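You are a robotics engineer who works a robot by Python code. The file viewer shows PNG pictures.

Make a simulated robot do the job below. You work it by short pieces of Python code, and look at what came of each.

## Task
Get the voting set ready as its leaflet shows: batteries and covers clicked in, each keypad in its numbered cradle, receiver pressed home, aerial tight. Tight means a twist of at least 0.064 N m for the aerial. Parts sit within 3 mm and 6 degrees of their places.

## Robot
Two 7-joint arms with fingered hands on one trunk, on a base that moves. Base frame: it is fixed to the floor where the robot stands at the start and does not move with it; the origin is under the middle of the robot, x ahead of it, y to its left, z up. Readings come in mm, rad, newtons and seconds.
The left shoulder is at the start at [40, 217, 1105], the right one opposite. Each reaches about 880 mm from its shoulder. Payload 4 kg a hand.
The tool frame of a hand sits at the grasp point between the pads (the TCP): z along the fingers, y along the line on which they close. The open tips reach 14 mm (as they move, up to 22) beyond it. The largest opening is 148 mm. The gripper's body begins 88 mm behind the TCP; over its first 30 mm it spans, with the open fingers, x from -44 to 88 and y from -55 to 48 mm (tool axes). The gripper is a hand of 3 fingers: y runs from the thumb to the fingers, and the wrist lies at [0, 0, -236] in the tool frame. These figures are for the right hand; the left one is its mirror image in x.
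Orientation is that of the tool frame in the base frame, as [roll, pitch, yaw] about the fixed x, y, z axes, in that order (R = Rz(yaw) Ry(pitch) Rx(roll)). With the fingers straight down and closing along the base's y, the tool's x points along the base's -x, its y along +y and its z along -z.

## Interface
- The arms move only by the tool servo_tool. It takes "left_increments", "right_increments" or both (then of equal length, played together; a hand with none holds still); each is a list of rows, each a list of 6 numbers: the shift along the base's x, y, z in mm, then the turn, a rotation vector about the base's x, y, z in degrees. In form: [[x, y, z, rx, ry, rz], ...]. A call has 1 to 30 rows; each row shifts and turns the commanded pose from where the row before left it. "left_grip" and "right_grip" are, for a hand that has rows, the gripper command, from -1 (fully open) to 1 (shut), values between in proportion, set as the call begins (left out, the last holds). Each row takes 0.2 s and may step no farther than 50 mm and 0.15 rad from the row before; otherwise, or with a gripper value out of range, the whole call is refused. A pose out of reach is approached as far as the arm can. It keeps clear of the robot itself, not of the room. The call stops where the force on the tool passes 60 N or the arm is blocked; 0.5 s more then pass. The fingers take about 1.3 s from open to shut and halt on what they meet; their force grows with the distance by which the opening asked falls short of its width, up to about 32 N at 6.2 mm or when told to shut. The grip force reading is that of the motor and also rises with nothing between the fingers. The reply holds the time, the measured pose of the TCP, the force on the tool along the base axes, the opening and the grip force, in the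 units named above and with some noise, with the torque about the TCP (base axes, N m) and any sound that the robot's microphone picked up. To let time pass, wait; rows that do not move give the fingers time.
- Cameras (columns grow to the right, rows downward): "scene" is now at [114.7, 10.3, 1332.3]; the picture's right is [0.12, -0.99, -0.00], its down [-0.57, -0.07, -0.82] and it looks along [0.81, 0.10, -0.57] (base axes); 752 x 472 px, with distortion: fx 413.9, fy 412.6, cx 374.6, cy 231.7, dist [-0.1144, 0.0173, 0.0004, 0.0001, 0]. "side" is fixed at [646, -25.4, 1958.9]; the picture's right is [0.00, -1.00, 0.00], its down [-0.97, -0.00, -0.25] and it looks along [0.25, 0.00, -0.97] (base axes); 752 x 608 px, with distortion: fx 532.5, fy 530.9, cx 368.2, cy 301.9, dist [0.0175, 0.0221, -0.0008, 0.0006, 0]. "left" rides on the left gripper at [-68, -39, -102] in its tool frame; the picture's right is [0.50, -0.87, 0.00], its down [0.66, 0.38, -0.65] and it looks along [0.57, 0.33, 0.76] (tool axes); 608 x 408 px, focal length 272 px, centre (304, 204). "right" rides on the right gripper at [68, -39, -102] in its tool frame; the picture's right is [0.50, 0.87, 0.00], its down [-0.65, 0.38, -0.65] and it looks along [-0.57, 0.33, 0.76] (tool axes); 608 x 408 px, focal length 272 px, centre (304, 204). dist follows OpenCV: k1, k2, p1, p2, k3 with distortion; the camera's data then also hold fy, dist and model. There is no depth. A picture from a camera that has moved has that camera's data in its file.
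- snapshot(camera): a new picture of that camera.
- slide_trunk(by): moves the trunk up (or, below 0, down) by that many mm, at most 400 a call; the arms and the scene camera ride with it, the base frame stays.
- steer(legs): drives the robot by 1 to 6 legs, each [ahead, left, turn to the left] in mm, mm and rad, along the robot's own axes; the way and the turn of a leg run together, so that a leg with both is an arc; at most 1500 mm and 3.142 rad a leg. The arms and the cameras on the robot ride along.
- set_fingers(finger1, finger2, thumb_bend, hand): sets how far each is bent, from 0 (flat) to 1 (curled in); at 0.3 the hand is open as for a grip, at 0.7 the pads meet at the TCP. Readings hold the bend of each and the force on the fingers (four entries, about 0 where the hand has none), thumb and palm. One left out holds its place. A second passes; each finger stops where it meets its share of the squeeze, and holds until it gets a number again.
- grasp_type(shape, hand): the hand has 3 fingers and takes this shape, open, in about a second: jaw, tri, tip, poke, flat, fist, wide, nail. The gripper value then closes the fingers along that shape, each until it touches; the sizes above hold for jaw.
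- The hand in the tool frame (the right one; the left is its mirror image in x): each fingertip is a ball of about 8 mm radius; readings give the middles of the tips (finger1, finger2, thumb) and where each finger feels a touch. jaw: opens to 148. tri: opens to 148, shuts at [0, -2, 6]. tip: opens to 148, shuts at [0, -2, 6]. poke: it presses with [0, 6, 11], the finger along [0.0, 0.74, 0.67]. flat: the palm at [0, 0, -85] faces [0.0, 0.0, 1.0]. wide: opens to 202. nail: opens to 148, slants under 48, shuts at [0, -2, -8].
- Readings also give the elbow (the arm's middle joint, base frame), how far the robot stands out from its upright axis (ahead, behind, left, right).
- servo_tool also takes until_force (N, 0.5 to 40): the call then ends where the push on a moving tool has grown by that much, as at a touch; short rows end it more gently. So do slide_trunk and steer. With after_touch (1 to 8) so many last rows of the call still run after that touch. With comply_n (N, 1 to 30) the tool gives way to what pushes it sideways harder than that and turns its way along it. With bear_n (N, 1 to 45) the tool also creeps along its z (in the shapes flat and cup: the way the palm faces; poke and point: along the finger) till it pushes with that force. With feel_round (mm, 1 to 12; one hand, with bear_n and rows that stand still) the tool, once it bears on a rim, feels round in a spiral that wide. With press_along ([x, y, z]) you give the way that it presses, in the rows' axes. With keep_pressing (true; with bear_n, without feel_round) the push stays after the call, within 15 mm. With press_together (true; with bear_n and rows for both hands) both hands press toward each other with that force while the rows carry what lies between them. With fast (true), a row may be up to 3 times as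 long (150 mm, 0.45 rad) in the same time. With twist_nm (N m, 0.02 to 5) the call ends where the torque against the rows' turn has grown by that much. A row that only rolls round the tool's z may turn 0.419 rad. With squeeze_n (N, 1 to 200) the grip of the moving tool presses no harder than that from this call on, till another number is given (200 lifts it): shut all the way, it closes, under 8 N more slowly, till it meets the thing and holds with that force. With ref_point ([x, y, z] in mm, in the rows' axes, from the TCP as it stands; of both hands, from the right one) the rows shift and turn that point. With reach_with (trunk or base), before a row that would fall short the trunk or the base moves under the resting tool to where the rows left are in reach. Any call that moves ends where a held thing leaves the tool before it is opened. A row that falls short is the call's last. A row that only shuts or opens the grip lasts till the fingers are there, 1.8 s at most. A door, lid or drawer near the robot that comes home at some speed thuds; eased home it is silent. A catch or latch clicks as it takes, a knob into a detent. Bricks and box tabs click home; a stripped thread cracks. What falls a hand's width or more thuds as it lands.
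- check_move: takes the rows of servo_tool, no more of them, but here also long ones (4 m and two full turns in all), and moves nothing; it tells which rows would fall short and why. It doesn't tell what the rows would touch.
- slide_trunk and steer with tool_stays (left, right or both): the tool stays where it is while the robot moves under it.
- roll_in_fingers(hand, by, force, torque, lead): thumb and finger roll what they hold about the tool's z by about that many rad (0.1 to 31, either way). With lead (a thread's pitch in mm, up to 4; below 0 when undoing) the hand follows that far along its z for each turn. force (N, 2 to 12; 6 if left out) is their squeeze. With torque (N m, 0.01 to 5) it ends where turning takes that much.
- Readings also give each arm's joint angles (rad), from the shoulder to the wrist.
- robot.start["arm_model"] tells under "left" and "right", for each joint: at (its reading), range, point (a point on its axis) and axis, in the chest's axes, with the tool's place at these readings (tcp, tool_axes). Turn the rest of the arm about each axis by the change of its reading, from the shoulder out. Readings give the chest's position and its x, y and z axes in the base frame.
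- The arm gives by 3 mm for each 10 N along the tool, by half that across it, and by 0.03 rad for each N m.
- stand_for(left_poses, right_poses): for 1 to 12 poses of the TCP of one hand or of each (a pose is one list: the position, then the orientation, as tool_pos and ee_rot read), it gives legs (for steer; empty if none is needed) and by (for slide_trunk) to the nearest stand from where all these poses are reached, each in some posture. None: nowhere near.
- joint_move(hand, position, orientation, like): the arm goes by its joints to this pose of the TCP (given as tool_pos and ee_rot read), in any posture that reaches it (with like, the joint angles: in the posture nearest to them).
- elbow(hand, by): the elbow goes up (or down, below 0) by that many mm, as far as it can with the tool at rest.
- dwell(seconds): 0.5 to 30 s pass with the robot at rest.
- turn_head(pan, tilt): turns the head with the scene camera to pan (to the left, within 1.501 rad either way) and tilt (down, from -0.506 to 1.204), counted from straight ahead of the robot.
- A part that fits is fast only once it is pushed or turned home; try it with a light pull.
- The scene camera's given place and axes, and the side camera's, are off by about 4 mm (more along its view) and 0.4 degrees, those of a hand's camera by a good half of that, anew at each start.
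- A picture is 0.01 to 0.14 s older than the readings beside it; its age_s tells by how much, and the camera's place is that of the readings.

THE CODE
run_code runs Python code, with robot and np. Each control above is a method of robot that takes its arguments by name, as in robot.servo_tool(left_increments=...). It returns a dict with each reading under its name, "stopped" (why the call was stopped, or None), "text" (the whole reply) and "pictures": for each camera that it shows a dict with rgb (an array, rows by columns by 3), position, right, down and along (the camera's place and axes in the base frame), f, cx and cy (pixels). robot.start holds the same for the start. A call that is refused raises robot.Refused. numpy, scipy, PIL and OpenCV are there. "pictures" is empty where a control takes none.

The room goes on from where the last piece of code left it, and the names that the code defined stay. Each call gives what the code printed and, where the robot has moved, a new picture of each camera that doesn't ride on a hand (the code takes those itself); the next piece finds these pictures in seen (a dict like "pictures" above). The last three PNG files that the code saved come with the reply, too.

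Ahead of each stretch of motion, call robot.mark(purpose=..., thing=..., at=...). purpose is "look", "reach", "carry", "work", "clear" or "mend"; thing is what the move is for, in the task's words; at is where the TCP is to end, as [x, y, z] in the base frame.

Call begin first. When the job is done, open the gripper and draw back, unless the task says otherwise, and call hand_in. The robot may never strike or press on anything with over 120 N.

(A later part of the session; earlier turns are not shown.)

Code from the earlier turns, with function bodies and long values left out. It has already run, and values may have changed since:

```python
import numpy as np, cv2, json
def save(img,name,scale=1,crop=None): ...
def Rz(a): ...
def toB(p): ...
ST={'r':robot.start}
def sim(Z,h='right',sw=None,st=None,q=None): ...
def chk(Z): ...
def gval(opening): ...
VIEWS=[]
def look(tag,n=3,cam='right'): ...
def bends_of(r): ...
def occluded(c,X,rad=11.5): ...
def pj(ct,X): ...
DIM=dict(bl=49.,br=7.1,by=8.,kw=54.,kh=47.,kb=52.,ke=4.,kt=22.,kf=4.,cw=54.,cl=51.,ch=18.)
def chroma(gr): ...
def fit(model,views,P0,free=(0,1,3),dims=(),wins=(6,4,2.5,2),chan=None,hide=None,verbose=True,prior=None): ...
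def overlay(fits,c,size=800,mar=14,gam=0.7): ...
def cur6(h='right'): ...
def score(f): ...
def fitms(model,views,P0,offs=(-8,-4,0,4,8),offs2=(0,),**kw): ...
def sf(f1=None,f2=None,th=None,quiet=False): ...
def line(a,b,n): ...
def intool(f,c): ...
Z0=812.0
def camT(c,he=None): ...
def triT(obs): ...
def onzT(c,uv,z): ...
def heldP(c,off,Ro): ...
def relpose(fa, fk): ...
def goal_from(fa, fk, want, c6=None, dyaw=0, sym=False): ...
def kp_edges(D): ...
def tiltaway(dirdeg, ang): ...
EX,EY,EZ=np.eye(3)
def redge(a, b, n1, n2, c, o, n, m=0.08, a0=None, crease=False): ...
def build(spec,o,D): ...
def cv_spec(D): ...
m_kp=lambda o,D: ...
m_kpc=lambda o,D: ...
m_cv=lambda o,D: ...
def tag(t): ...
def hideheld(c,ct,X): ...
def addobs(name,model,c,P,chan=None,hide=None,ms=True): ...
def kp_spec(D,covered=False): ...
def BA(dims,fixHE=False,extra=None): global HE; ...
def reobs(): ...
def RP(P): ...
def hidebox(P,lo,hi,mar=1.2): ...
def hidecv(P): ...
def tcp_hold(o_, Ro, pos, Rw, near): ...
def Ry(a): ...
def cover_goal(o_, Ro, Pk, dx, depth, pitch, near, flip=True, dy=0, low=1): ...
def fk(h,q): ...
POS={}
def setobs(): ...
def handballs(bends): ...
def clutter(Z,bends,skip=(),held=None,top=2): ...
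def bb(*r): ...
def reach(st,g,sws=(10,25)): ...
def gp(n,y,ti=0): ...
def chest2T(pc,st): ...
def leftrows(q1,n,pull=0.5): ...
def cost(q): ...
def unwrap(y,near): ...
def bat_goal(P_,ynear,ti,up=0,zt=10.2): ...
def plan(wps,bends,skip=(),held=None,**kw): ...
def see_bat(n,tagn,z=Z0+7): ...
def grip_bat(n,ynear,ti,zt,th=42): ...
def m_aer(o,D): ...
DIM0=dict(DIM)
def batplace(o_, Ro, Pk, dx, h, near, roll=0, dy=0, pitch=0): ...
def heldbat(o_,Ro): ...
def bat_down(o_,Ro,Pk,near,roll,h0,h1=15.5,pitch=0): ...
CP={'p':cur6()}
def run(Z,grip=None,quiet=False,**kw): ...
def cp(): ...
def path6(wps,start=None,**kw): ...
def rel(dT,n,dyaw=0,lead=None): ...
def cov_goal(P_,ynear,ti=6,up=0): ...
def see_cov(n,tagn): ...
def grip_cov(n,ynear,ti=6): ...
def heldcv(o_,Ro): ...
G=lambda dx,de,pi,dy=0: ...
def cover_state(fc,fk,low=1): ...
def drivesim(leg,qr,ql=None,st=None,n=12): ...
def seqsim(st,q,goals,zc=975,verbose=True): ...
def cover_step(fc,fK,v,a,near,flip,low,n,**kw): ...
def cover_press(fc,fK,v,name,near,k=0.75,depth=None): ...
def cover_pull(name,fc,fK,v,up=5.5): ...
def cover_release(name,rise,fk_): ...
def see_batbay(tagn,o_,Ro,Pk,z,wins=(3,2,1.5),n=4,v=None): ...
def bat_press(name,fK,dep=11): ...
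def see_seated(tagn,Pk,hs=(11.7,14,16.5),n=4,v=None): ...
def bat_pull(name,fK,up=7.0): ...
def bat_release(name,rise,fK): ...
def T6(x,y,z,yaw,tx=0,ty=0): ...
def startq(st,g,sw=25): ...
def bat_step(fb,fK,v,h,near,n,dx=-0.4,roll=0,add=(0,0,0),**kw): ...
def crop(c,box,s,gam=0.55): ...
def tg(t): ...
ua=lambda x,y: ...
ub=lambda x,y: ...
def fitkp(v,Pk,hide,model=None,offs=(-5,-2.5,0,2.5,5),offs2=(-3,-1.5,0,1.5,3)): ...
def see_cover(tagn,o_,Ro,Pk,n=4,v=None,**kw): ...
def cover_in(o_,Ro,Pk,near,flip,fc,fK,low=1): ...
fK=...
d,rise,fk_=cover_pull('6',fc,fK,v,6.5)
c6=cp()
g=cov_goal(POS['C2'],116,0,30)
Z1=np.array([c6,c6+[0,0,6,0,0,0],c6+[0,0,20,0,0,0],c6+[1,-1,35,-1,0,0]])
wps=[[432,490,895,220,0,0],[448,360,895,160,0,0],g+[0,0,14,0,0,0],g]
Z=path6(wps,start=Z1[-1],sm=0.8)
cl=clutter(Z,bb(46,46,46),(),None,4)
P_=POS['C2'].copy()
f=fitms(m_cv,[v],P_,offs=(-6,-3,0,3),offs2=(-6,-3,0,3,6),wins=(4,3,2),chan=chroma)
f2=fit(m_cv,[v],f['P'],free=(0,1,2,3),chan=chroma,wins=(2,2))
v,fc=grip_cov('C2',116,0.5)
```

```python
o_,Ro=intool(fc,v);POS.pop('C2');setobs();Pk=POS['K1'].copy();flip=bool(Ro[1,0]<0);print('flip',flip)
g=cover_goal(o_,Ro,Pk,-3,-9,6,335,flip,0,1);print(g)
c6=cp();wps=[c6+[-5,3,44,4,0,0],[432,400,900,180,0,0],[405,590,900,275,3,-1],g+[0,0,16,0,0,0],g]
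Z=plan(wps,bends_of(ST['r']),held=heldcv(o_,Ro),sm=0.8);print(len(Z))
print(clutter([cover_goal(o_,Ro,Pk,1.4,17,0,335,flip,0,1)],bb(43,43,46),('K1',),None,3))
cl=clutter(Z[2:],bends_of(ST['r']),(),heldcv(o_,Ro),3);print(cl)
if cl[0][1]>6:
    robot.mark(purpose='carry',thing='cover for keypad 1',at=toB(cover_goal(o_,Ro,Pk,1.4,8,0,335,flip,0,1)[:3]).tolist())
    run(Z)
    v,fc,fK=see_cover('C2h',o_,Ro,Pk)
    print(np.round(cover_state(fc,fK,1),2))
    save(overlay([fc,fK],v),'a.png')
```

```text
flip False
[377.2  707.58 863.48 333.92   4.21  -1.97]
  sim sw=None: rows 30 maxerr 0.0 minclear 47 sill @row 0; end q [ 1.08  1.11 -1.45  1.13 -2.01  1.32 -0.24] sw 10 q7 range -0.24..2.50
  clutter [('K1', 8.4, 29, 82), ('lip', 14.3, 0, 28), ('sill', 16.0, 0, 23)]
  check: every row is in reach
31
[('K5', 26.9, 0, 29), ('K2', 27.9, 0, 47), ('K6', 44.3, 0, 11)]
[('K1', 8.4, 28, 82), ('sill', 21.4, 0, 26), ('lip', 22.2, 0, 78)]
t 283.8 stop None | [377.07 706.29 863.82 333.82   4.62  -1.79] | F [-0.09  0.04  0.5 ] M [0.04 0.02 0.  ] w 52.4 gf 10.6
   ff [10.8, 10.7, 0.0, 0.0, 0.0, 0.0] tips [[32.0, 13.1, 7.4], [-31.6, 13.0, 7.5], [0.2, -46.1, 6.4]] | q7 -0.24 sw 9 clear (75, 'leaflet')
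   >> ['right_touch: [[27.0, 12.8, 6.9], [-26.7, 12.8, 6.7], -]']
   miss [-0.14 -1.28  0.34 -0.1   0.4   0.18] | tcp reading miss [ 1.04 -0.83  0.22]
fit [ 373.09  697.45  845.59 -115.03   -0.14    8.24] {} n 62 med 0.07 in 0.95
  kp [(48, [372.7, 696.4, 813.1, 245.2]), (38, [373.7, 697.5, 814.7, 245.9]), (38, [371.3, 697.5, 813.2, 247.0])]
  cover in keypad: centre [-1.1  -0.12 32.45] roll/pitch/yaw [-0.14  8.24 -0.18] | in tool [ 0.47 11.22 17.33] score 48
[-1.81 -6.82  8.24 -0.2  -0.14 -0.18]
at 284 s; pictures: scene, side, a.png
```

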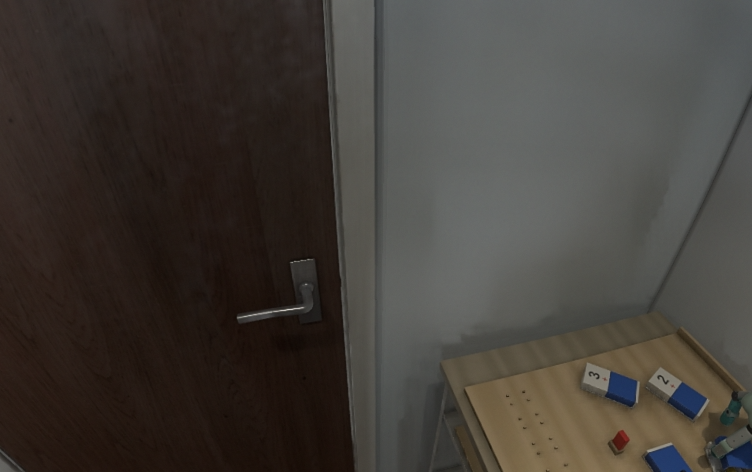

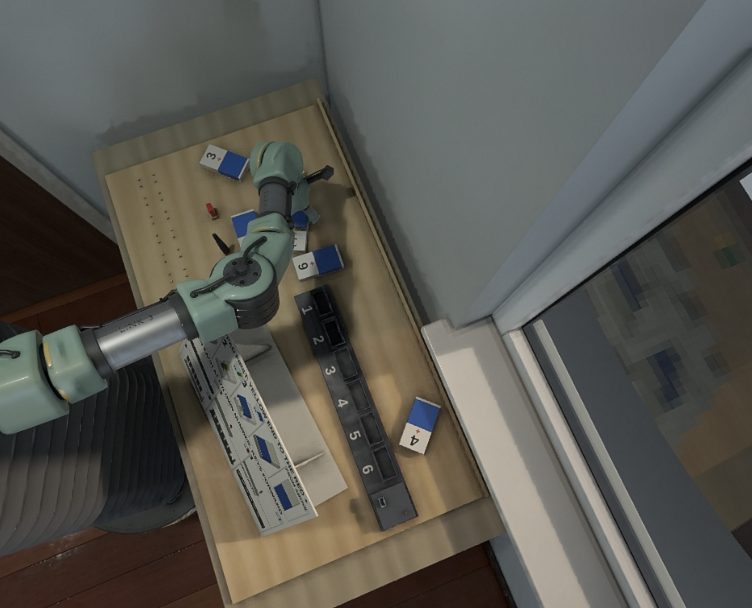

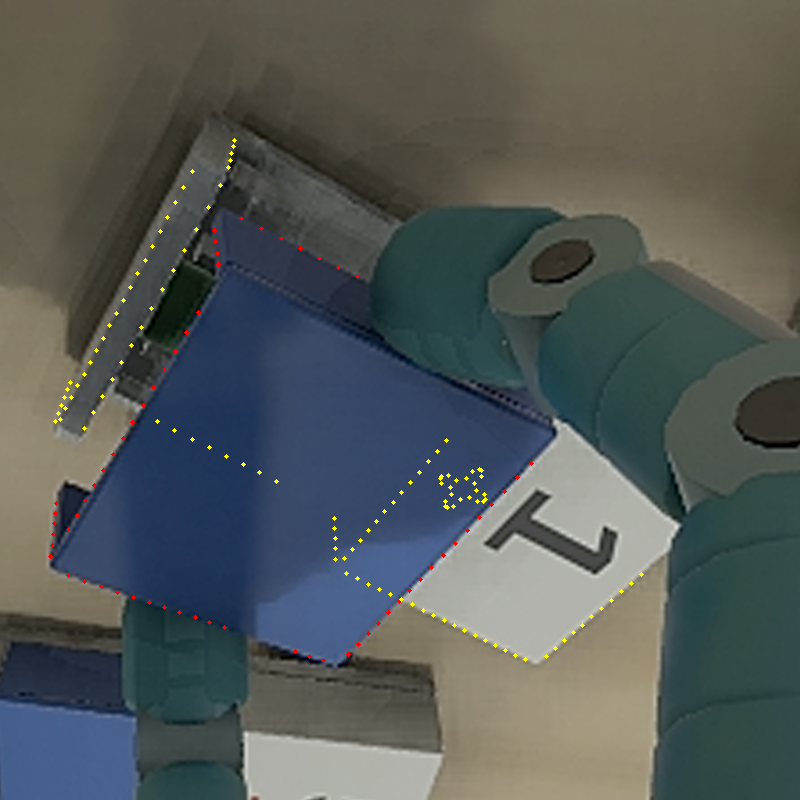

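```python
o_,Ro=intool(fc,v);Pk=fK['P'].copy();Pk[2]=Z0
cover_step(fc,fK,v,(-2.4,1.5,6),335,flip,1,4,until_force=4)
v,fc,fK=see_cover('C2d',o_,Ro,Pk)
print(np.round(cover_state(fc,fK,1),2))
save(overlay([fc,fK],v),'a.png')
```

```text
t 285.0 stop None | [378.89 709.49 853.75 333.85   2.58  -1.05] | F [0.37 0.39 0.7 ] M [ 0.05 -0.01 -0.01] w 52.4 gf 10.8
   ff [10.7, 10.7, 0.0, 0.1, 0.0, 0.1] tips [[32.0, 13.1, 7.4], [-31.6, 13.0, 7.5], [0.2, -46.1, 6.4]] | q7 -0.29 sw 9 clear (69, 'leaflet')
   >> ['right_touch: [[26.8, 12.9, 7.6], [-26.9, 13.6, 7.4], -]']
   miss [ 1.18  1.93 -0.38 -0.14  0.05 -0.09] | tcp reading miss [ 1.13  0.68 -0.03]
fit [ 374.75  700.01  835.93 -114.9     0.26    6.12] {} n 62 med 0.08 in 0.97
  kp [(59, [373.6, 697.0, 813.5, 245.2]), (36, [374.7, 699.3, 814.0, 245.6]), (36, [374.7, 699.3, 814.0, 245.6])]
  cover in keypad: centre [-3.24 -0.24 22.46] roll/pitch/yaw [ 0.26  6.12 -0.07] | in tool [ 0.52 11.19 17.29] score 59
[-3.83  2.24  6.12 -0.28  0.26 -0.07]
at 285 s; pictures: scene, side, a.png
```

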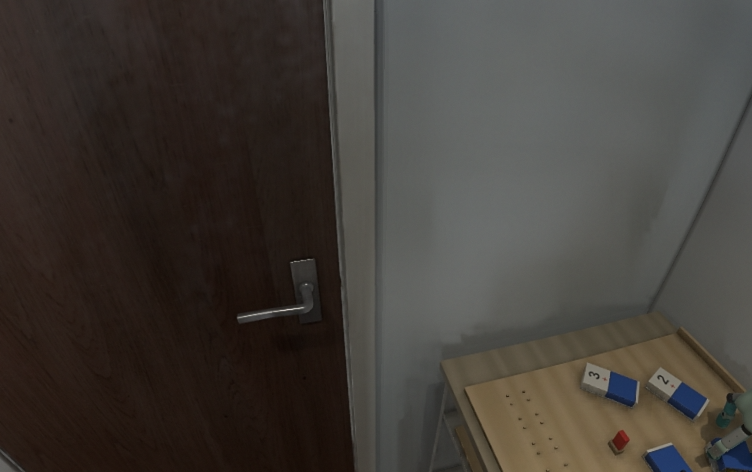

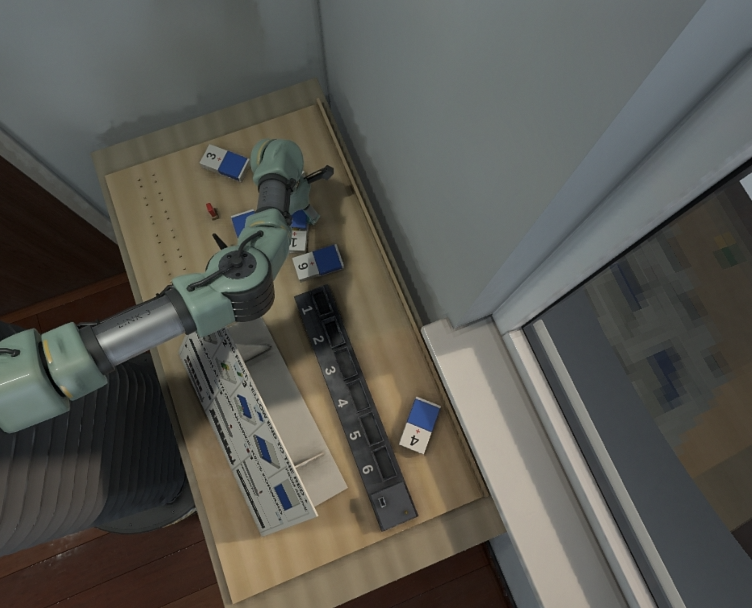

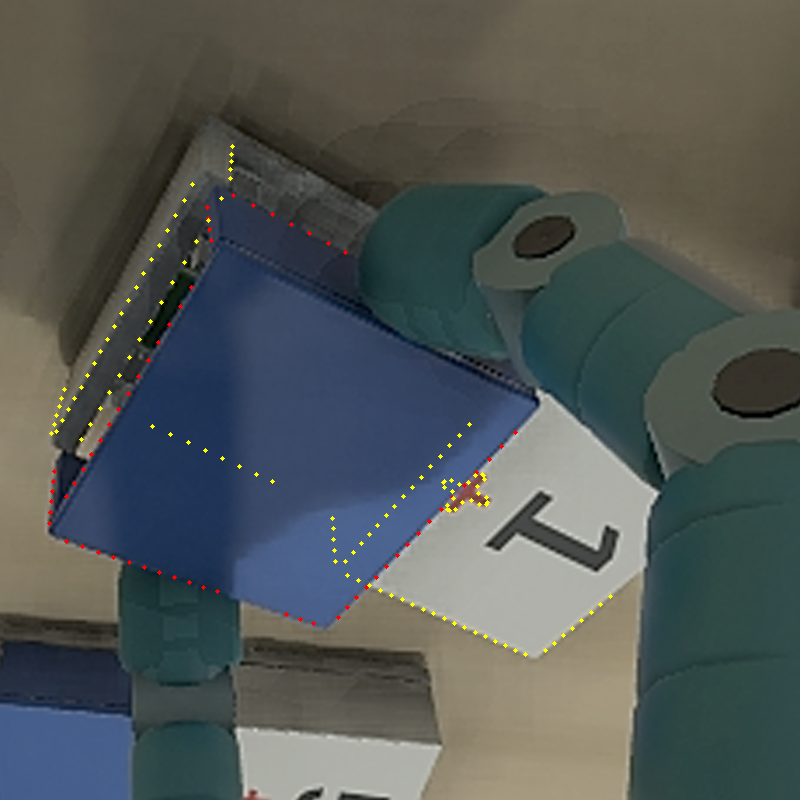

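```python
o_,Ro=intool(fc,v);Pk=fK['P'].copy();Pk[2]=Z0
r=cover_in(o_,Ro,Pk,335,flip,fc,fK,1)
v,fc,fK=see_cover('C2i',o_,Ro,Pk,offs=(-3,0,3,5),offs2=(-1.5,0,1.5))
s=cover_state(fc,fK,1);print(np.round(s,2));save(overlay([fc,fK],v),'b.png')
if not r['stopped'] and s[1]>5 and abs(s[2])<2 and abs(s[3])<1.8:
    o_,Ro=intool(fc,v);Pk=fK['P'].copy();Pk[2]=Z0
    r=cover_press(fc,fK,v,'1',335)
    v,fc,fK=see_cover('C2p',o_,Ro,Pk,offs=(-2,0,2),offs2=(-1.5,0,1.5))
    save(overlay([fc,fK],v),'a.png')
```

```text
state [-3.83  2.24  6.12 -0.28  0.26 -0.07]
t 287.0 stop None | [376.37 707.05 843.35 333.94  -3.2    1.78] | F [ 0.45 -0.5   0.3 ] M [0.03 0.03 0.01] w 52.4 gf 10.3
   ff [10.8, 10.8, 0.0, 0.0, 0.1, 0.0] tips [[32.0, 13.1, 7.4], [-31.6, 13.0, 7.5], [0.2, -46.1, 6.4]] | q7 -0.42 sw 9 clear (60, 'leaflet')
   >> ['right_touch: [[26.8, 13.1, 6.8], [-26.4, 13.1, 6.9], -]']
   miss [-1.44  0.63  0.73  0.02 -0.34  0.02] | tcp reading miss [-0.69 -0.62  0.39]
fit [ 371.04  695.66  826.54 -115.33   -0.44   -0.54] {} n 62 med 0.09 in 0.89
  kp [(54, [373.2, 693.8, 812.4, 243.4]), (42, [373.2, 698.5, 811.7, 245.0]), (40, [373.0, 698.5, 811.3, 245.0])]
  cover in keypad: centre [-0.68 -2.76 14.18] roll/pitch/yaw [-0.44 -0.54  1.27] | in tool [ 0.27 11.47 17.57] score 54
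[-1.14  7.58 -0.54 -2.2  -0.44  1.27]
at 287 s; pictures: scene, side, b.png
```

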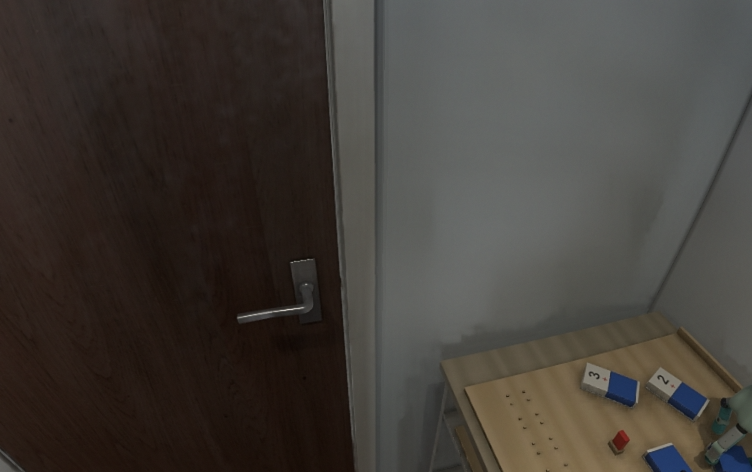

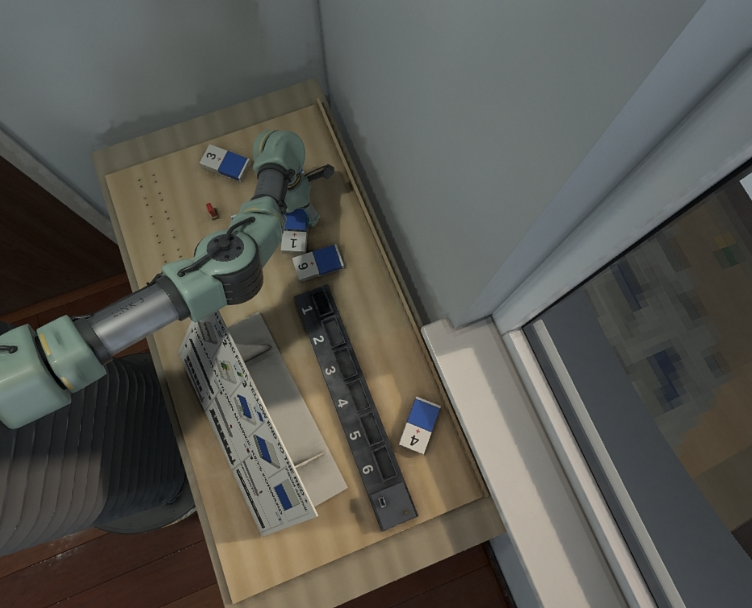

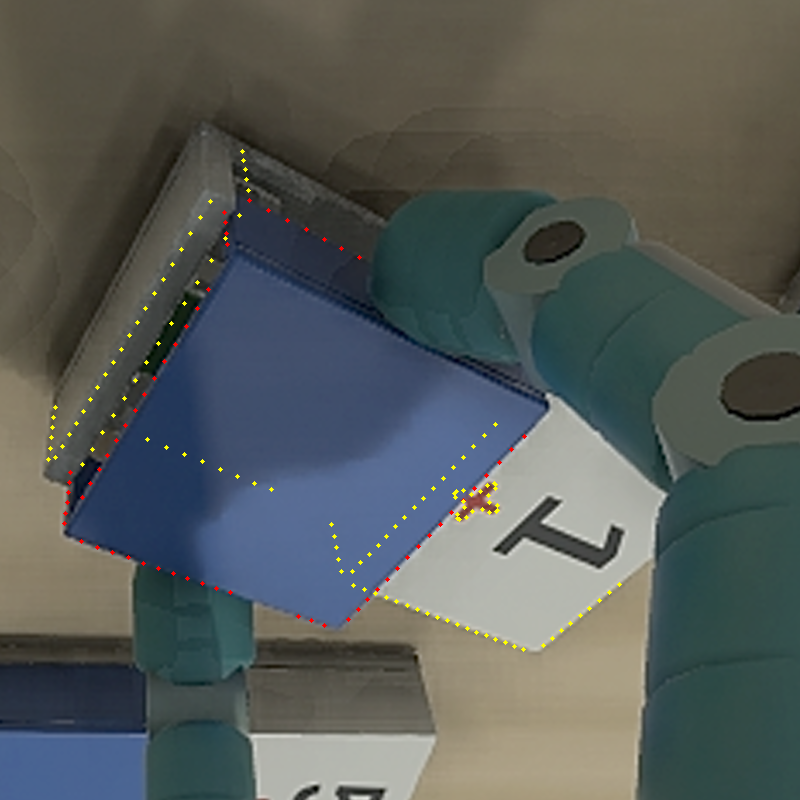

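```python
res=[]
for dz in(0,1,2):
  for d in(0,1.5,3,4.5):
    for e in(-1.5,0,1.5):
        P=Pk.copy();P[2]=Z0+dz;a=np.radians(P[3]);P[:2]+=d*np.array([np.cos(a),np.sin(a)])+e*np.array([-np.sin(a),np.cos(a)])
        f=fit(m_kp,[v],P,free=(0,1,2,3),hide=hidecv(fc['P']),wins=(2,1.5,1.5),verbose=False);res.append((score(f),f))
res.sort(key=lambda t:-t[0])
for s_,f in res[:30:3]:print(round(s_),f['P'][:4],np.round(cover_state(fc,f,1),2))
save(overlay([res[0][1]],v,900),'a.png')
```

```text
54 [372.47 694.5  812.49 244.72] [-0.89  7.71 -0.54 -1.82 -0.44 -0.05]
53 [372.52 694.52 812.52 244.71] [-0.85  7.74 -0.54 -1.85 -0.44 -0.04]
53 [372.63 694.57 812.62 244.71] [-0.76  7.84 -0.54 -1.93 -0.44 -0.04]
52 [372.52 694.53 812.54 244.71] [-0.84  7.76 -0.54 -1.84 -0.44 -0.03]
52 [372.51 694.53 812.52 244.73] [-0.85  7.74 -0.54 -1.84 -0.44 -0.05]
44 [371.23 694.79 812.31 243.84] [-1.16  7.53 -0.54 -0.19 -0.44  0.83]
41 [372.39 693.86 813.68 245.7 ] [-1.54  8.9  -0.54 -2.43 -0.44 -1.03]
40 [374.82 697.35 815.19 246.13] [ 2.61 10.41 -0.54 -3.43 -0.44 -1.46]
38 [375.14 697.22 815.26 245.84] [ 2.64 10.47 -0.54 -3.62 -0.44 -1.17]
32 [373.82 693.5  812.22 244.54] [-1.21  7.44 -0.54 -3.39 -0.44  0.14]
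at 287 s; pictures: a.png
```

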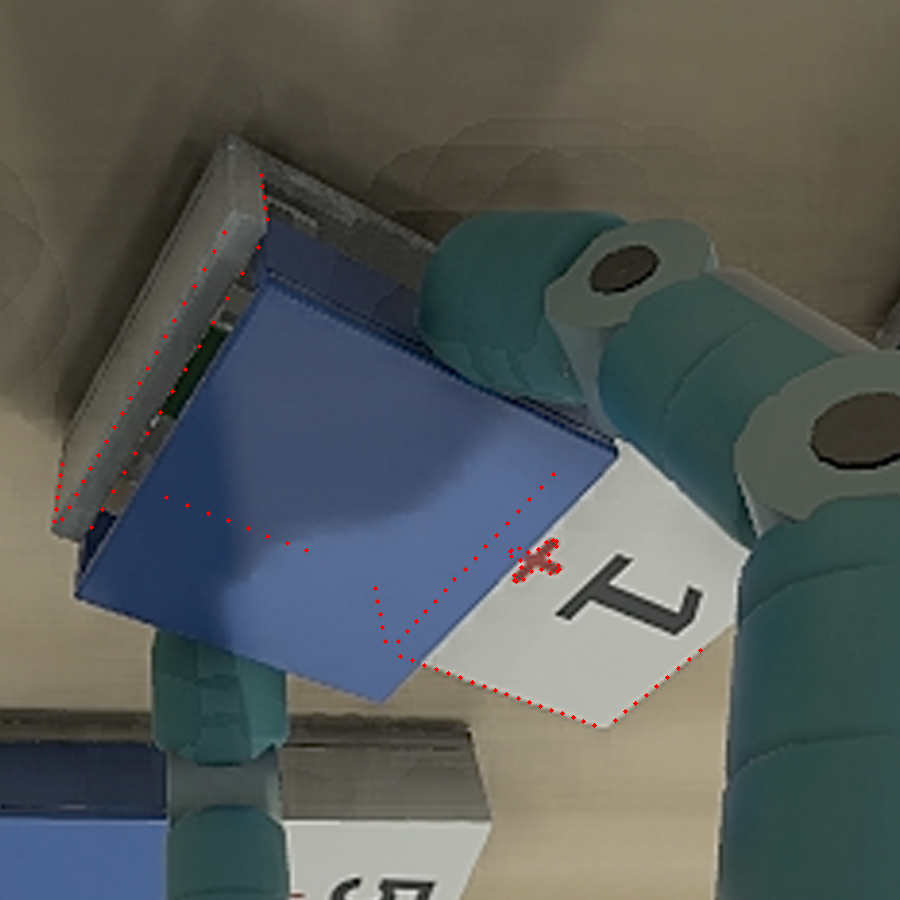

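```python
fK=res[0][1];o_,Ro=intool(fc,v);Pk=fK['P'].copy();Pk[2]=Z0
Rk=Rz(np.radians(Pk[3]));CP['p']=cur6();c6=cp()
robot.mark(purpose='work',thing='cover of keypad 1',at=toB(c6[:3]-[0,0,9.5]).tolist())
m=c6.copy();m[:3]+=Rk@[0.2,1.6,-0.3];g=m.copy();g[2]=c6[2]-16.5
r=run(np.vstack([c6[None],line(m,g,10)]),until_force=18)
v,fc,fK=see_cover('C2p',o_,Ro,Pk,offs=(-2,0,2),offs2=(-1.5,0,1.5))
save(overlay([fc,fK],v),'a.png')
```

```text
t 289.5 stop None | [377.78 705.13 832.32 334.01  -3.14   1.77] | F [-0.21  0.83 10.2 ] M [-0.13  0.08 -0.01] w 52.3 gf 11.8
   ff [11.9, 12.3, 0.0, 0.0, 0.0, 0.1] tips [[31.5, 13.1, 5.5], [-32.5, 13.4, 6.1], [0.2, -46.1, 6.4]] | q7 -0.45 sw 10 clear (51, 'leaflet')
   >> ['right_touch: [[27.8, 12.8, 6.2], [-26.9, 13.0, 6.3], -]', 'heard: snap']
   miss [ 0.05 -1.05  5.47  0.06  0.07 -0.01] | tcp reading miss [ 0.93 -1.1   5.25]
fit [ 373.12  693.9   817.74 -115.      0.     -0.33] {} n 61 med 0.12 in 0.92
  kp [(75, [372.3, 694.1, 812.3, 245.1]), (44, [373.6, 696.3, 813.8, 246.4]), (35, [375.0, 696.4, 814.4, 245.5])]
  cover in keypad: centre [-0.12  0.81  5.48] roll/pitch/yaw [ 0.   -0.33 -0.08] | in tool [ 0.78 11.2  15.31] score 75
at 289 s; pictures: scene, side, a.png
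```

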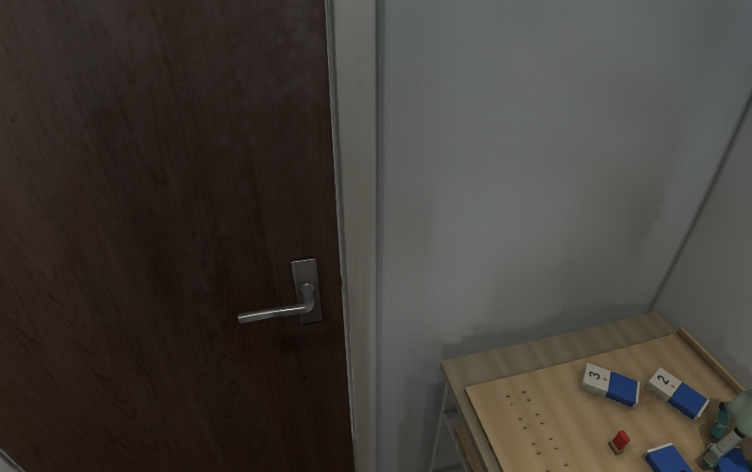

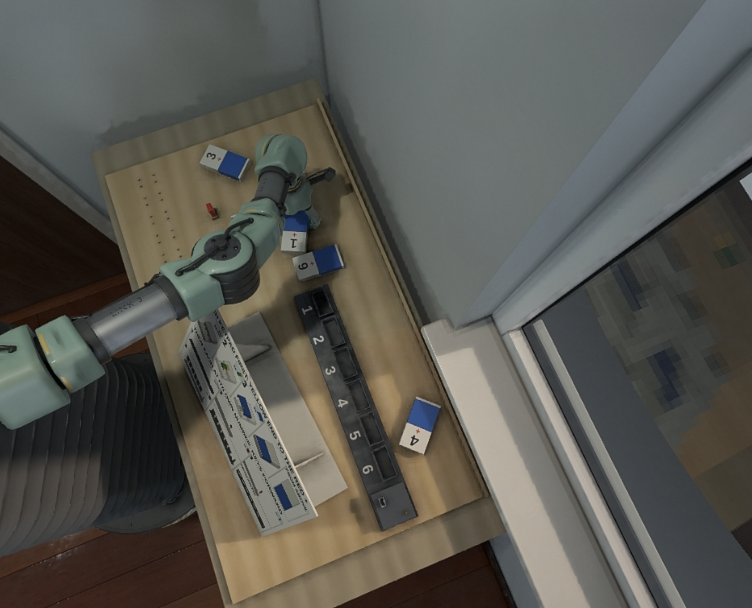

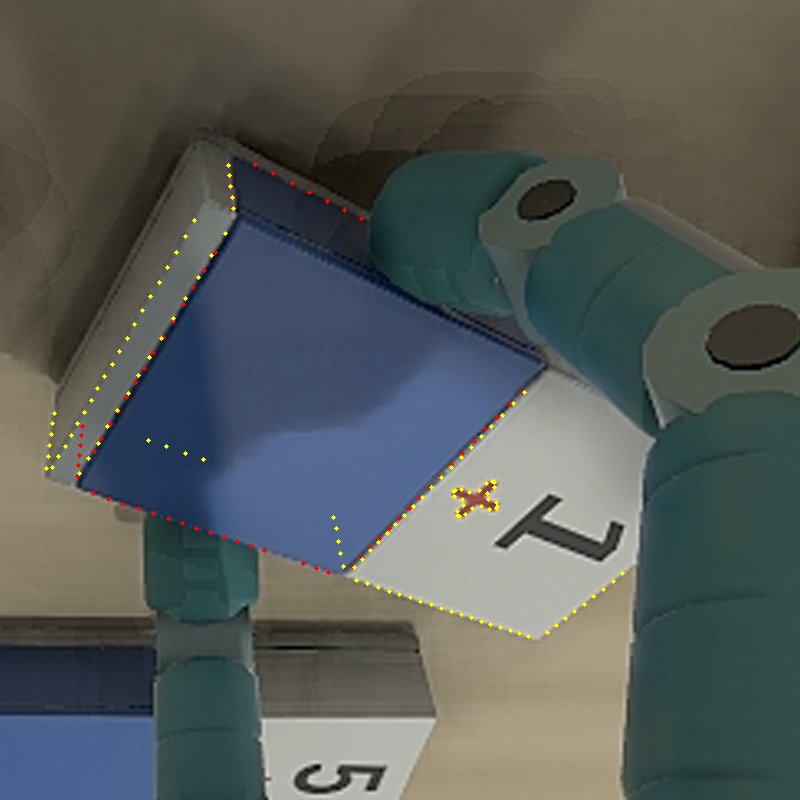

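```python
o_,Ro=intool(fc,v);Pk=fK['P'].copy();Pk[2]=Z0
c6=cp();zc=cur6()[2];sh=np.array([7.2,15.4,0,0,0,0])
a=c6.copy();a[2]=zc+7;b=a+sh/2+[0,0,1,0,0,0];c=a+sh;d=c.copy();d[2]=zc+1.3
robot.mark(purpose='work',thing='cover of keypad 1 (light pull)',at=toB(d[:3]).tolist())
run(np.array([c6,(c6+a)/2,a,b,c,(c+d)/2,d]))
Pk[:2]+=sh[:2]
v=look('K1u',4);fc=fit(m_cv,[v],heldP(v,o_+[0,0,1],Ro),free=(0,1,2,3,4,5),chan=chroma,wins=(4,3,2))
fK=fitkp(v,Pk,None,m_kpc);fK=fit(m_kpc,[v],fK['P'],free=(0,1,2,3,4,5),wins=(2,1.5));d=RP(fK['P']).T@(fc['P'][:3]-fK['P'][:3]);print(d)
save(overlay([fc,fK],v),'a.png')
```

```text
t 290.9 stop None | [384.99 721.77 833.84 333.93  -3.11   1.79] | F [1.11 0.1  1.2 ] M [ 0.03  0.02 -0.02] w 52.5 gf 10.4
   ff [10.8, 10.7, 0.1, 0.0, 0.1, 0.1] tips [[32.2, 12.5, 7.5], [-32.3, 13.3, 7.5], [0.2, -46.1, 6.4]] | q7 -0.51 sw 9 clear (47, 'leaflet')
   >> ['right_touch: [[27.2, 13.0, 7.7], [-27.3, 13.3, 7.2], -]']
   miss [ 0.01  0.29  0.22 -0.02  0.09  0.01] | tcp reading miss [ 0.45 -1.11 -0.92]
fit [ 379.92  710.05  817.83 -115.35   -0.68   -0.62] {} n 59 med 0.15 in 0.97
  kp [(95, [379.3, 710.5, 812.6, 245.0]), (61, [376.6, 705.7, 811.9, 244.7]), (61, [376.6, 705.7, 811.9, 244.7])]
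fit [379.48 710.41 812.58 244.95   0.42  -0.12] {} n 97 med 0.17 in 0.98
[0.15 0.59 5.24]
at 291 s; pictures: scene, side, a.png
```

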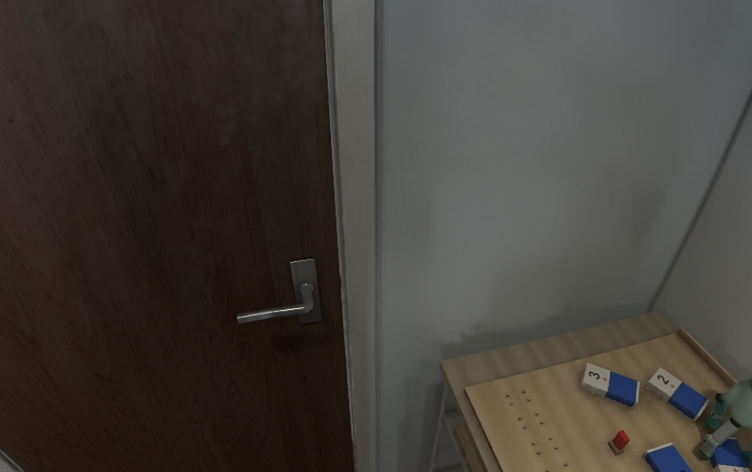

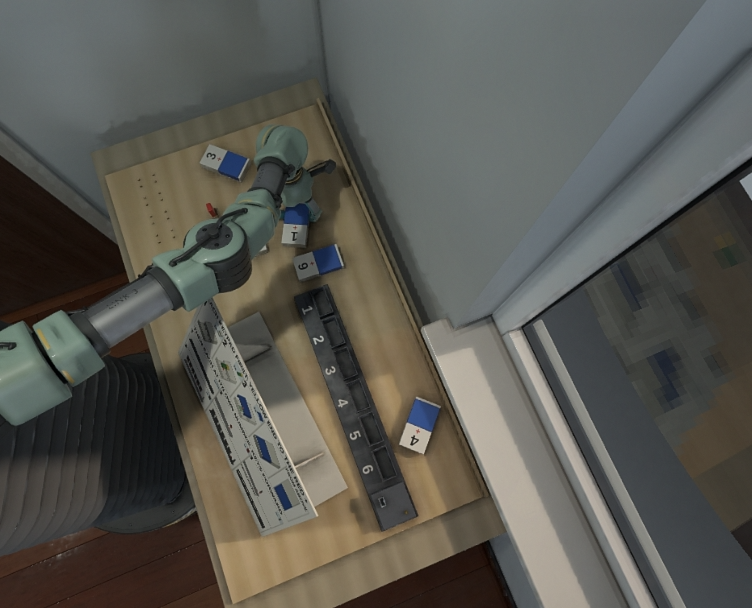

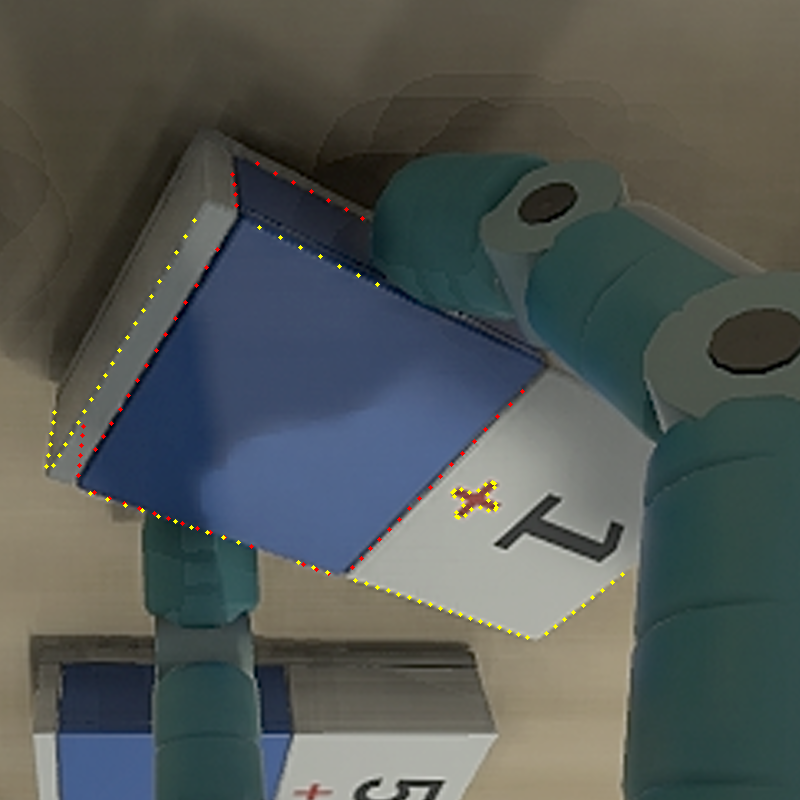

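```python
robot.mark(purpose='clear',thing='keypad 1',at=toB(cur6()[:3]+[0,0,40]).tolist())
sf(43,43)
v=look('K1done',4);f=fitkp(v,fK['P'],None,m_kpc,offs=(-2,0,2),offs2=(0,));POS['K1']=f['P'].copy();POS['K1'][2]=Z0;setobs()
def around(c,X,rad,s,gam=0.6):
    uv=pj(camT(c),np.array([X],float))[0];H,W=c['rgb'].shape[:2]
    if not(0<uv[0]<W and 0<uv[1]<H):return None,None
    x0=int(np.clip(uv[0]-rad,0,W-2*rad));y0=int(np.clip(uv[1]-rad,0,H-2*rad));return crop(c,(x0,y0,x0+2*rad,y0+2*rad),s,gam),(x0,y0)
def seenby(X,cams='hand'):
    out=[]
    for c in VIEWS:
        if 'dist' in c:continue
        ct=camT(c);d=np.array(X,float)-ct['position']
        if d@ct['along']<20:continue
        uv=pj(ct,np.array([X],float))[0]
        if 8<uv[0]<600 and 8<uv[1]<335 and not occluded(c,np.array([X],float))[0]:out.append((round(np.linalg.norm(d)),c['tag'],np.round(ct['position']).astype(int).tolist()))
    return sorted(out)[:14]
print(seenby([203,779,850]));print(seenby([331,64,845]));print(seenby([368,31,852]));print(seenby([203,687,860]))
```

```text
t 292.0 stop None | [383.54 721.81 833.99 334.02  -3.16   1.81] | F [ 0.91 -0.14 -0.1 ] M [-0.02 -0.05 -0.04] w 62.7 gf 0.0
   ff [0.1, 0.0, 0.0, 0.1, 0.0, 0.0] tips [[37.3, 21.7, 6.5], [-38.4, 22.0, 5.6], [0.2, -46.1, 6.4]] | q7 -0.51 sw 9 clear (47, 'leaflet')
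   >> ['right_mean force: [-0.26, 0.04, 0.08]']
  kp [(104, [377.4, 709.8, 813.8, 245.1]), (67, [378.6, 713.7, 812.8, 244.7]), (62, [377.3, 710.8, 812.9, 244.7])]
[(158, 'C4p', [335, 783, 937]), (160, 'K5done', [335, 781, 939]), (161, 'C4u', [336, 783, 941]), (164, 'C4i', [335, 783, 946]), (174, 'C4d', [334, 768, 964]), (182, 'C4h', [336, 767, 974]), (182, 'C4h2', [336, 767, 974]), (209, 'B2carry', [224, 855, 1044]), (209, 'B2carry2', [224, 855, 1043]), (282, 'B5h', [455, 711, 957]), (283, 'B5d', [454, 706, 957]), (285, 'C6d', [439, 894, 959]), (288, 'C6h', [438, 895, 971]), (289, 'C2h', [454, 703, 970])]
[(213, 'C1c', [521, 63, 943]), (214, 'C1b', [521, 63, 943]), (230, 'C1a', [521, 65, 974]), (497, 'B1a', [-35, 319, 1066])]
[(180, 'C1c', [521, 63, 943]), (181, 'C1b', [521, 63, 943]), (199, 'C1a', [521, 65, 974]), (539, 'B1a', [-35, 319, 1066])]
[(170, 'K5e', [348, 736, 934]), (170, 'K5f', [349, 737, 932]), (174, 'K5d', [348, 742, 939]), (175, 'K5c', [347, 743, 941]), (180, 'C4p', [335, 783, 937]), (181, 'K5done', [335, 781, 939]), (182, 'C4u', [336, 783, 941]), (185, 'C4i', [335, 783, 946]), (186, 'C4d', [334, 768, 964]), (191, 'B3a', [109, 565, 974]), (193, 'C4h', [336, 767, 974]), (193, 'C4h2', [336, 767, 974]), (207, 'C4a', [31, 721, 970]), (249, 'B2carry2', [224, 855, 1043])]
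at 292 s; pictures: scene, side
```

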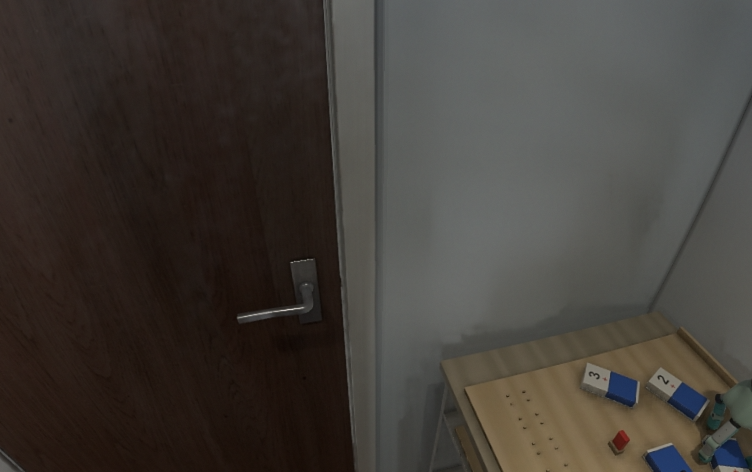

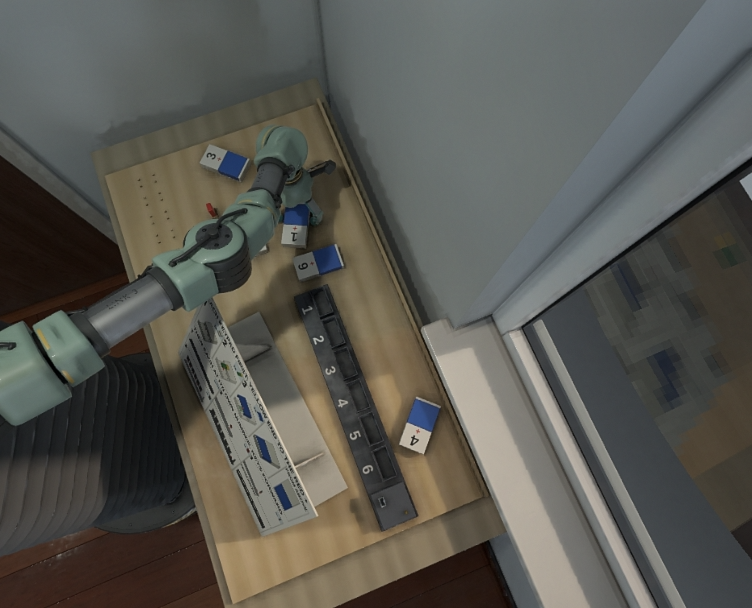

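```python
ims=[];org={}
for t in['C4h2','C4p','B2carry2','C4a','B3a','F3a']:
    im,o=around(tg(t),[203,779,842],50,4)
    if im is not None:ims.append(im);org[t]=o
print(org)
while len(ims)<6:ims.append(np.zeros_like(ims[0]))
save(np.vstack([np.hstack(ims[:3]),np.hstack(ims[3:])]),'a.png')
i1,o1=around(tg('C1a'),[350,50,845],60,6,0.5);i2,o2=around(tg('C1b'),[350,50,845],60,6,0.5);print(o1,o2)
save(np.hstack([i1,i2]),'b.png')
for t in['scene1','scene2','a0']:print(t,tg(t)['rgb'].shape)
save(robot.start['pictures']['scene']['rgb'],'c.png',2)
```

```text
{'C4h2': (161, 155), 'C4p': (139, 198), 'B2carry2': (356, 0), 'C4a': (425, 219), 'B3a': (452, 303), 'F3a': (274, 207)}
(178, 207) (160, 241)
scene1 (472, 752, 3)
scene2 (472, 752, 3)
a0 (408, 608, 3)
at 292 s; pictures: a.png, b.png, c.png
```

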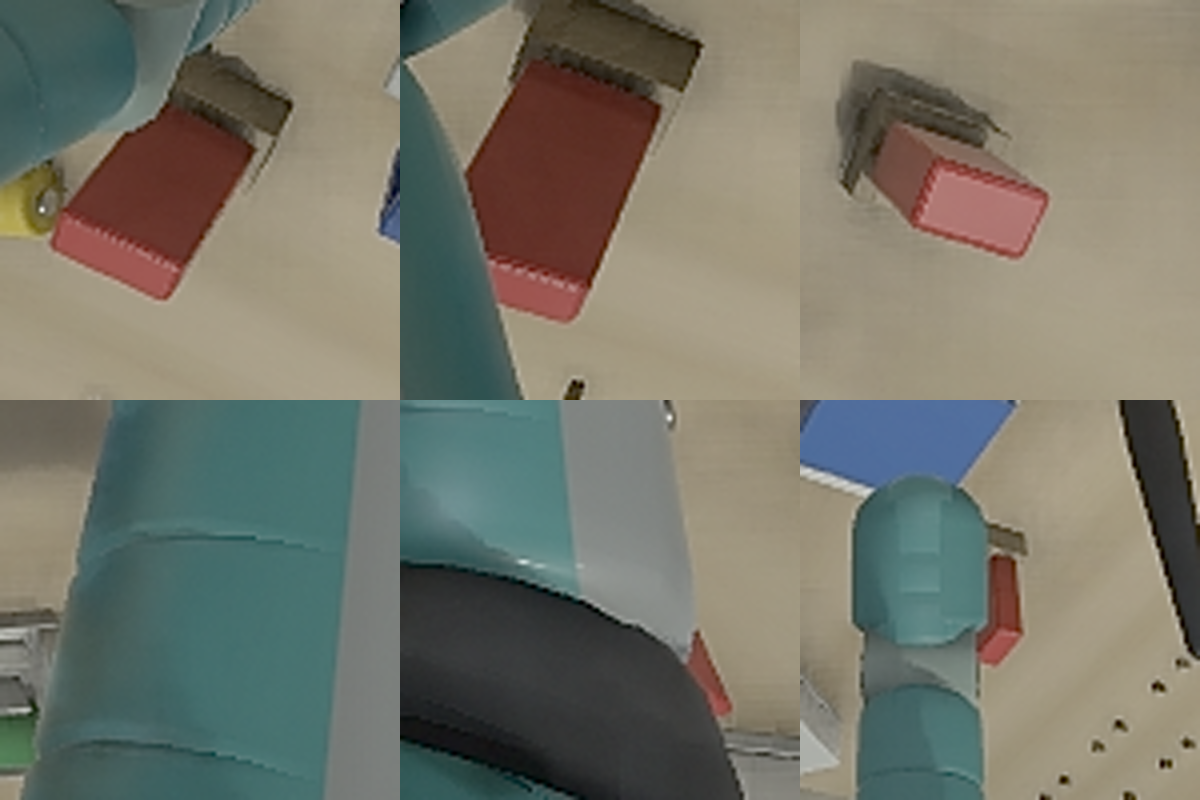

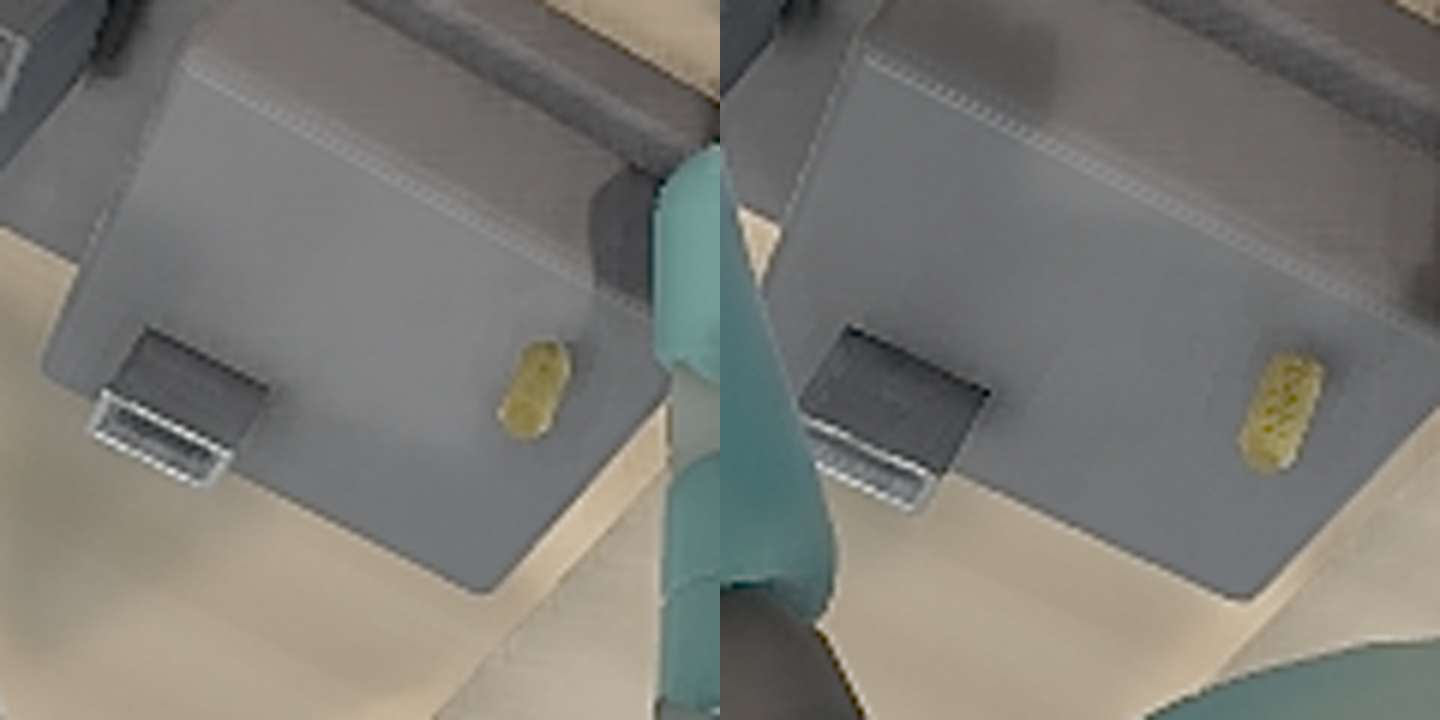

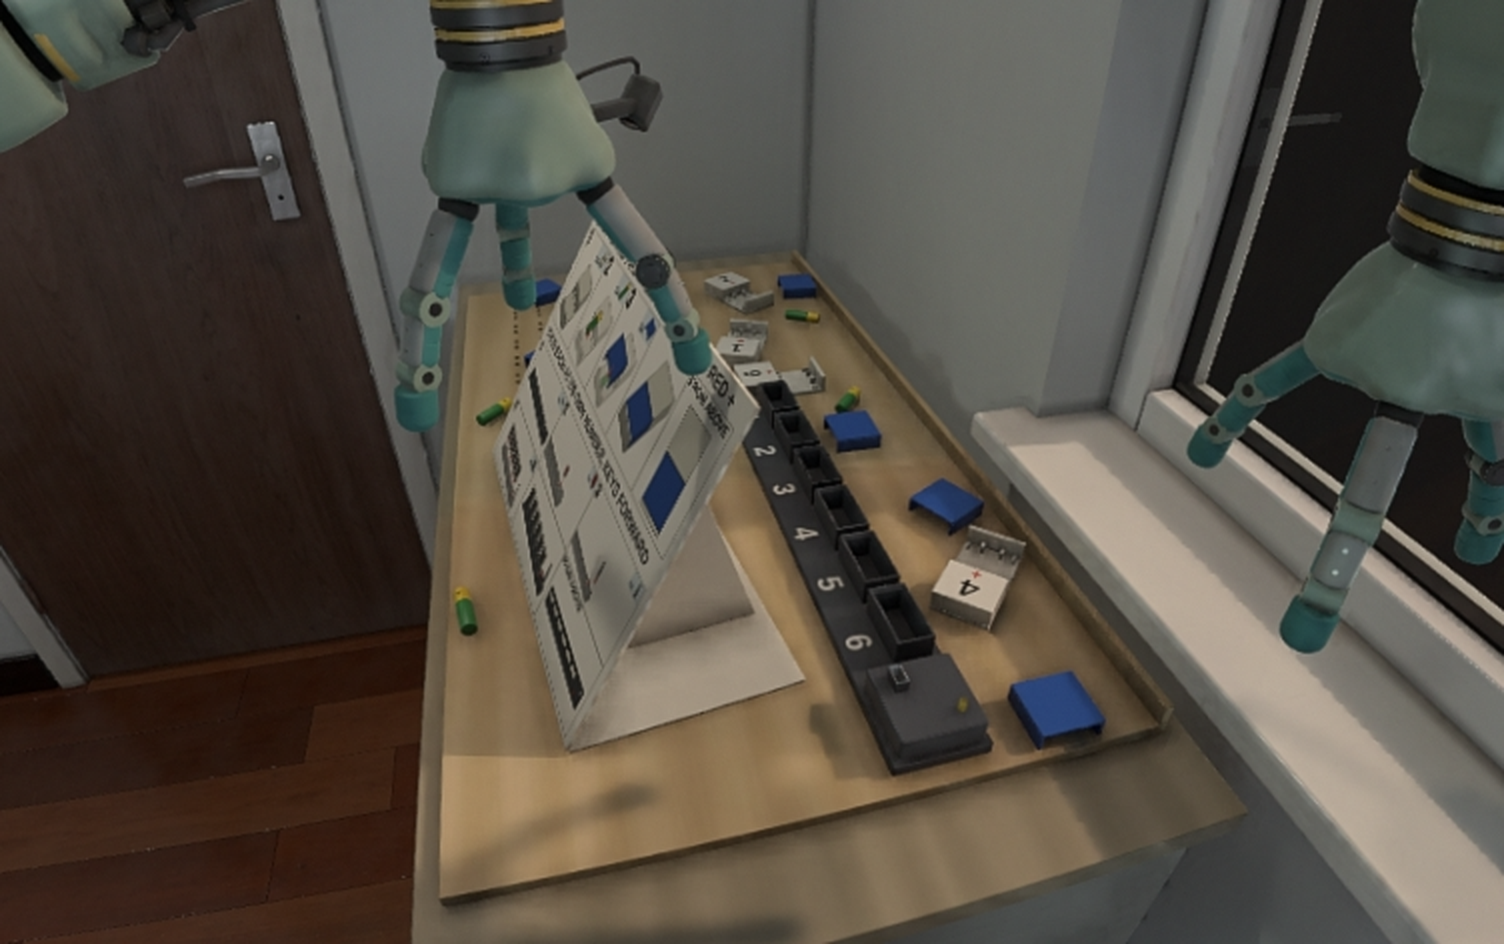

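```python
uvc=lambda o,s,x,y:np.array([o[0]+(x+.5)/s-.5,o[1]+(y+.5)/s-.5])
print('top',triT([(tg('C4h2'),uvc(org['C4h2'],4,115,255)),(tg('B2carry2'),uvc(org['B2carry2'],4,180,208))]))
def boxedges(lo,hi,c,n=8,m=0.12,top=True,bottom=True,vert=True):
    L=[];(x0,y0,z0),(x1,y1,z1)=lo,hi
    for z,nz,on in((z1,EZ,top),(z0,-EZ,bottom)):
        if on:L+=[([x0,y0,z],[x1,y0,z],-EY,nz,c,n,m),([x0,y1,z],[x1,y1,z],EY,nz,c,n,m),([x0,y0,z],[x0,y1,z],-EX,nz,c,n,m),([x1,y0,z],[x1,y1,z],EX,nz,c,n,m)]
    if vert:
        for x,nx in((x0,-EX),(x1,EX)):
            for y,ny in((y0,-EY),(y1,EY)):L.append(([x,y,z0],[x,y,z1],nx,ny,c,2*n,m*.6))
    return L
new=dict(rx=5.0,ry=9.6,rh=44.0,rc=1.2,qx=2.3,qy=6.0,ql=12.0)
DIM.update(new);DIM0.update(new)
def rec_spec(D):
    lo,hi=[-D['rx'],-D['ry'],0],[D['rx'],D['ry'],D['rh']];return boxedges(lo,hi,D['rc'],7,0.2),[(lo,hi)]
m_rec=lambda o,D:build(rec_spec,o,D)
for z in(822,824,826):print(z,onzT(tg('C4h2'),uvc(org['C4h2'],4,255,148),z),onzT(tg('C4h2'),uvc(org['C4h2'],4,172,104),z),onzT(tg('C4p'),uvc(org['C4p'],4,262,103),z),onzT(tg('C4p'),uvc(org['C4p'],4,132,58),z))
print('holder',onzT(tg('C4p'),uvc(org['C4p'],4,303,42),812),[onzT(tg('C4p'),uvc(org['C4p'],4,283,92),z) for z in(820,822,824)])
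```

```text
top (array([201.67, 786.77, 857.67]), [0.8, 0.8])
822 [201.55 776.94 822.  ] [201.8  792.88 822.  ] [203.48 776.67 822.  ] [202.67 795.73 822.  ]
824 [203.32 776.81 824.  ] [203.57 792.54 824.  ] [205.76 776.77 824.  ] [204.95 795.5  824.  ]
826 [205.09 776.68 826.  ] [205.34 792.2  826.  ] [208.03 776.88 826.  ] [207.24 795.28 826.  ]
holder [208.65 774.71 812.  ] [array([205.2 , 774.53, 820.  ]), array([207.41, 774.67, 822.  ]), array([209.61, 774.81, 824.  ])]
at 292 s; pictures: none, as the robot has not moved
```

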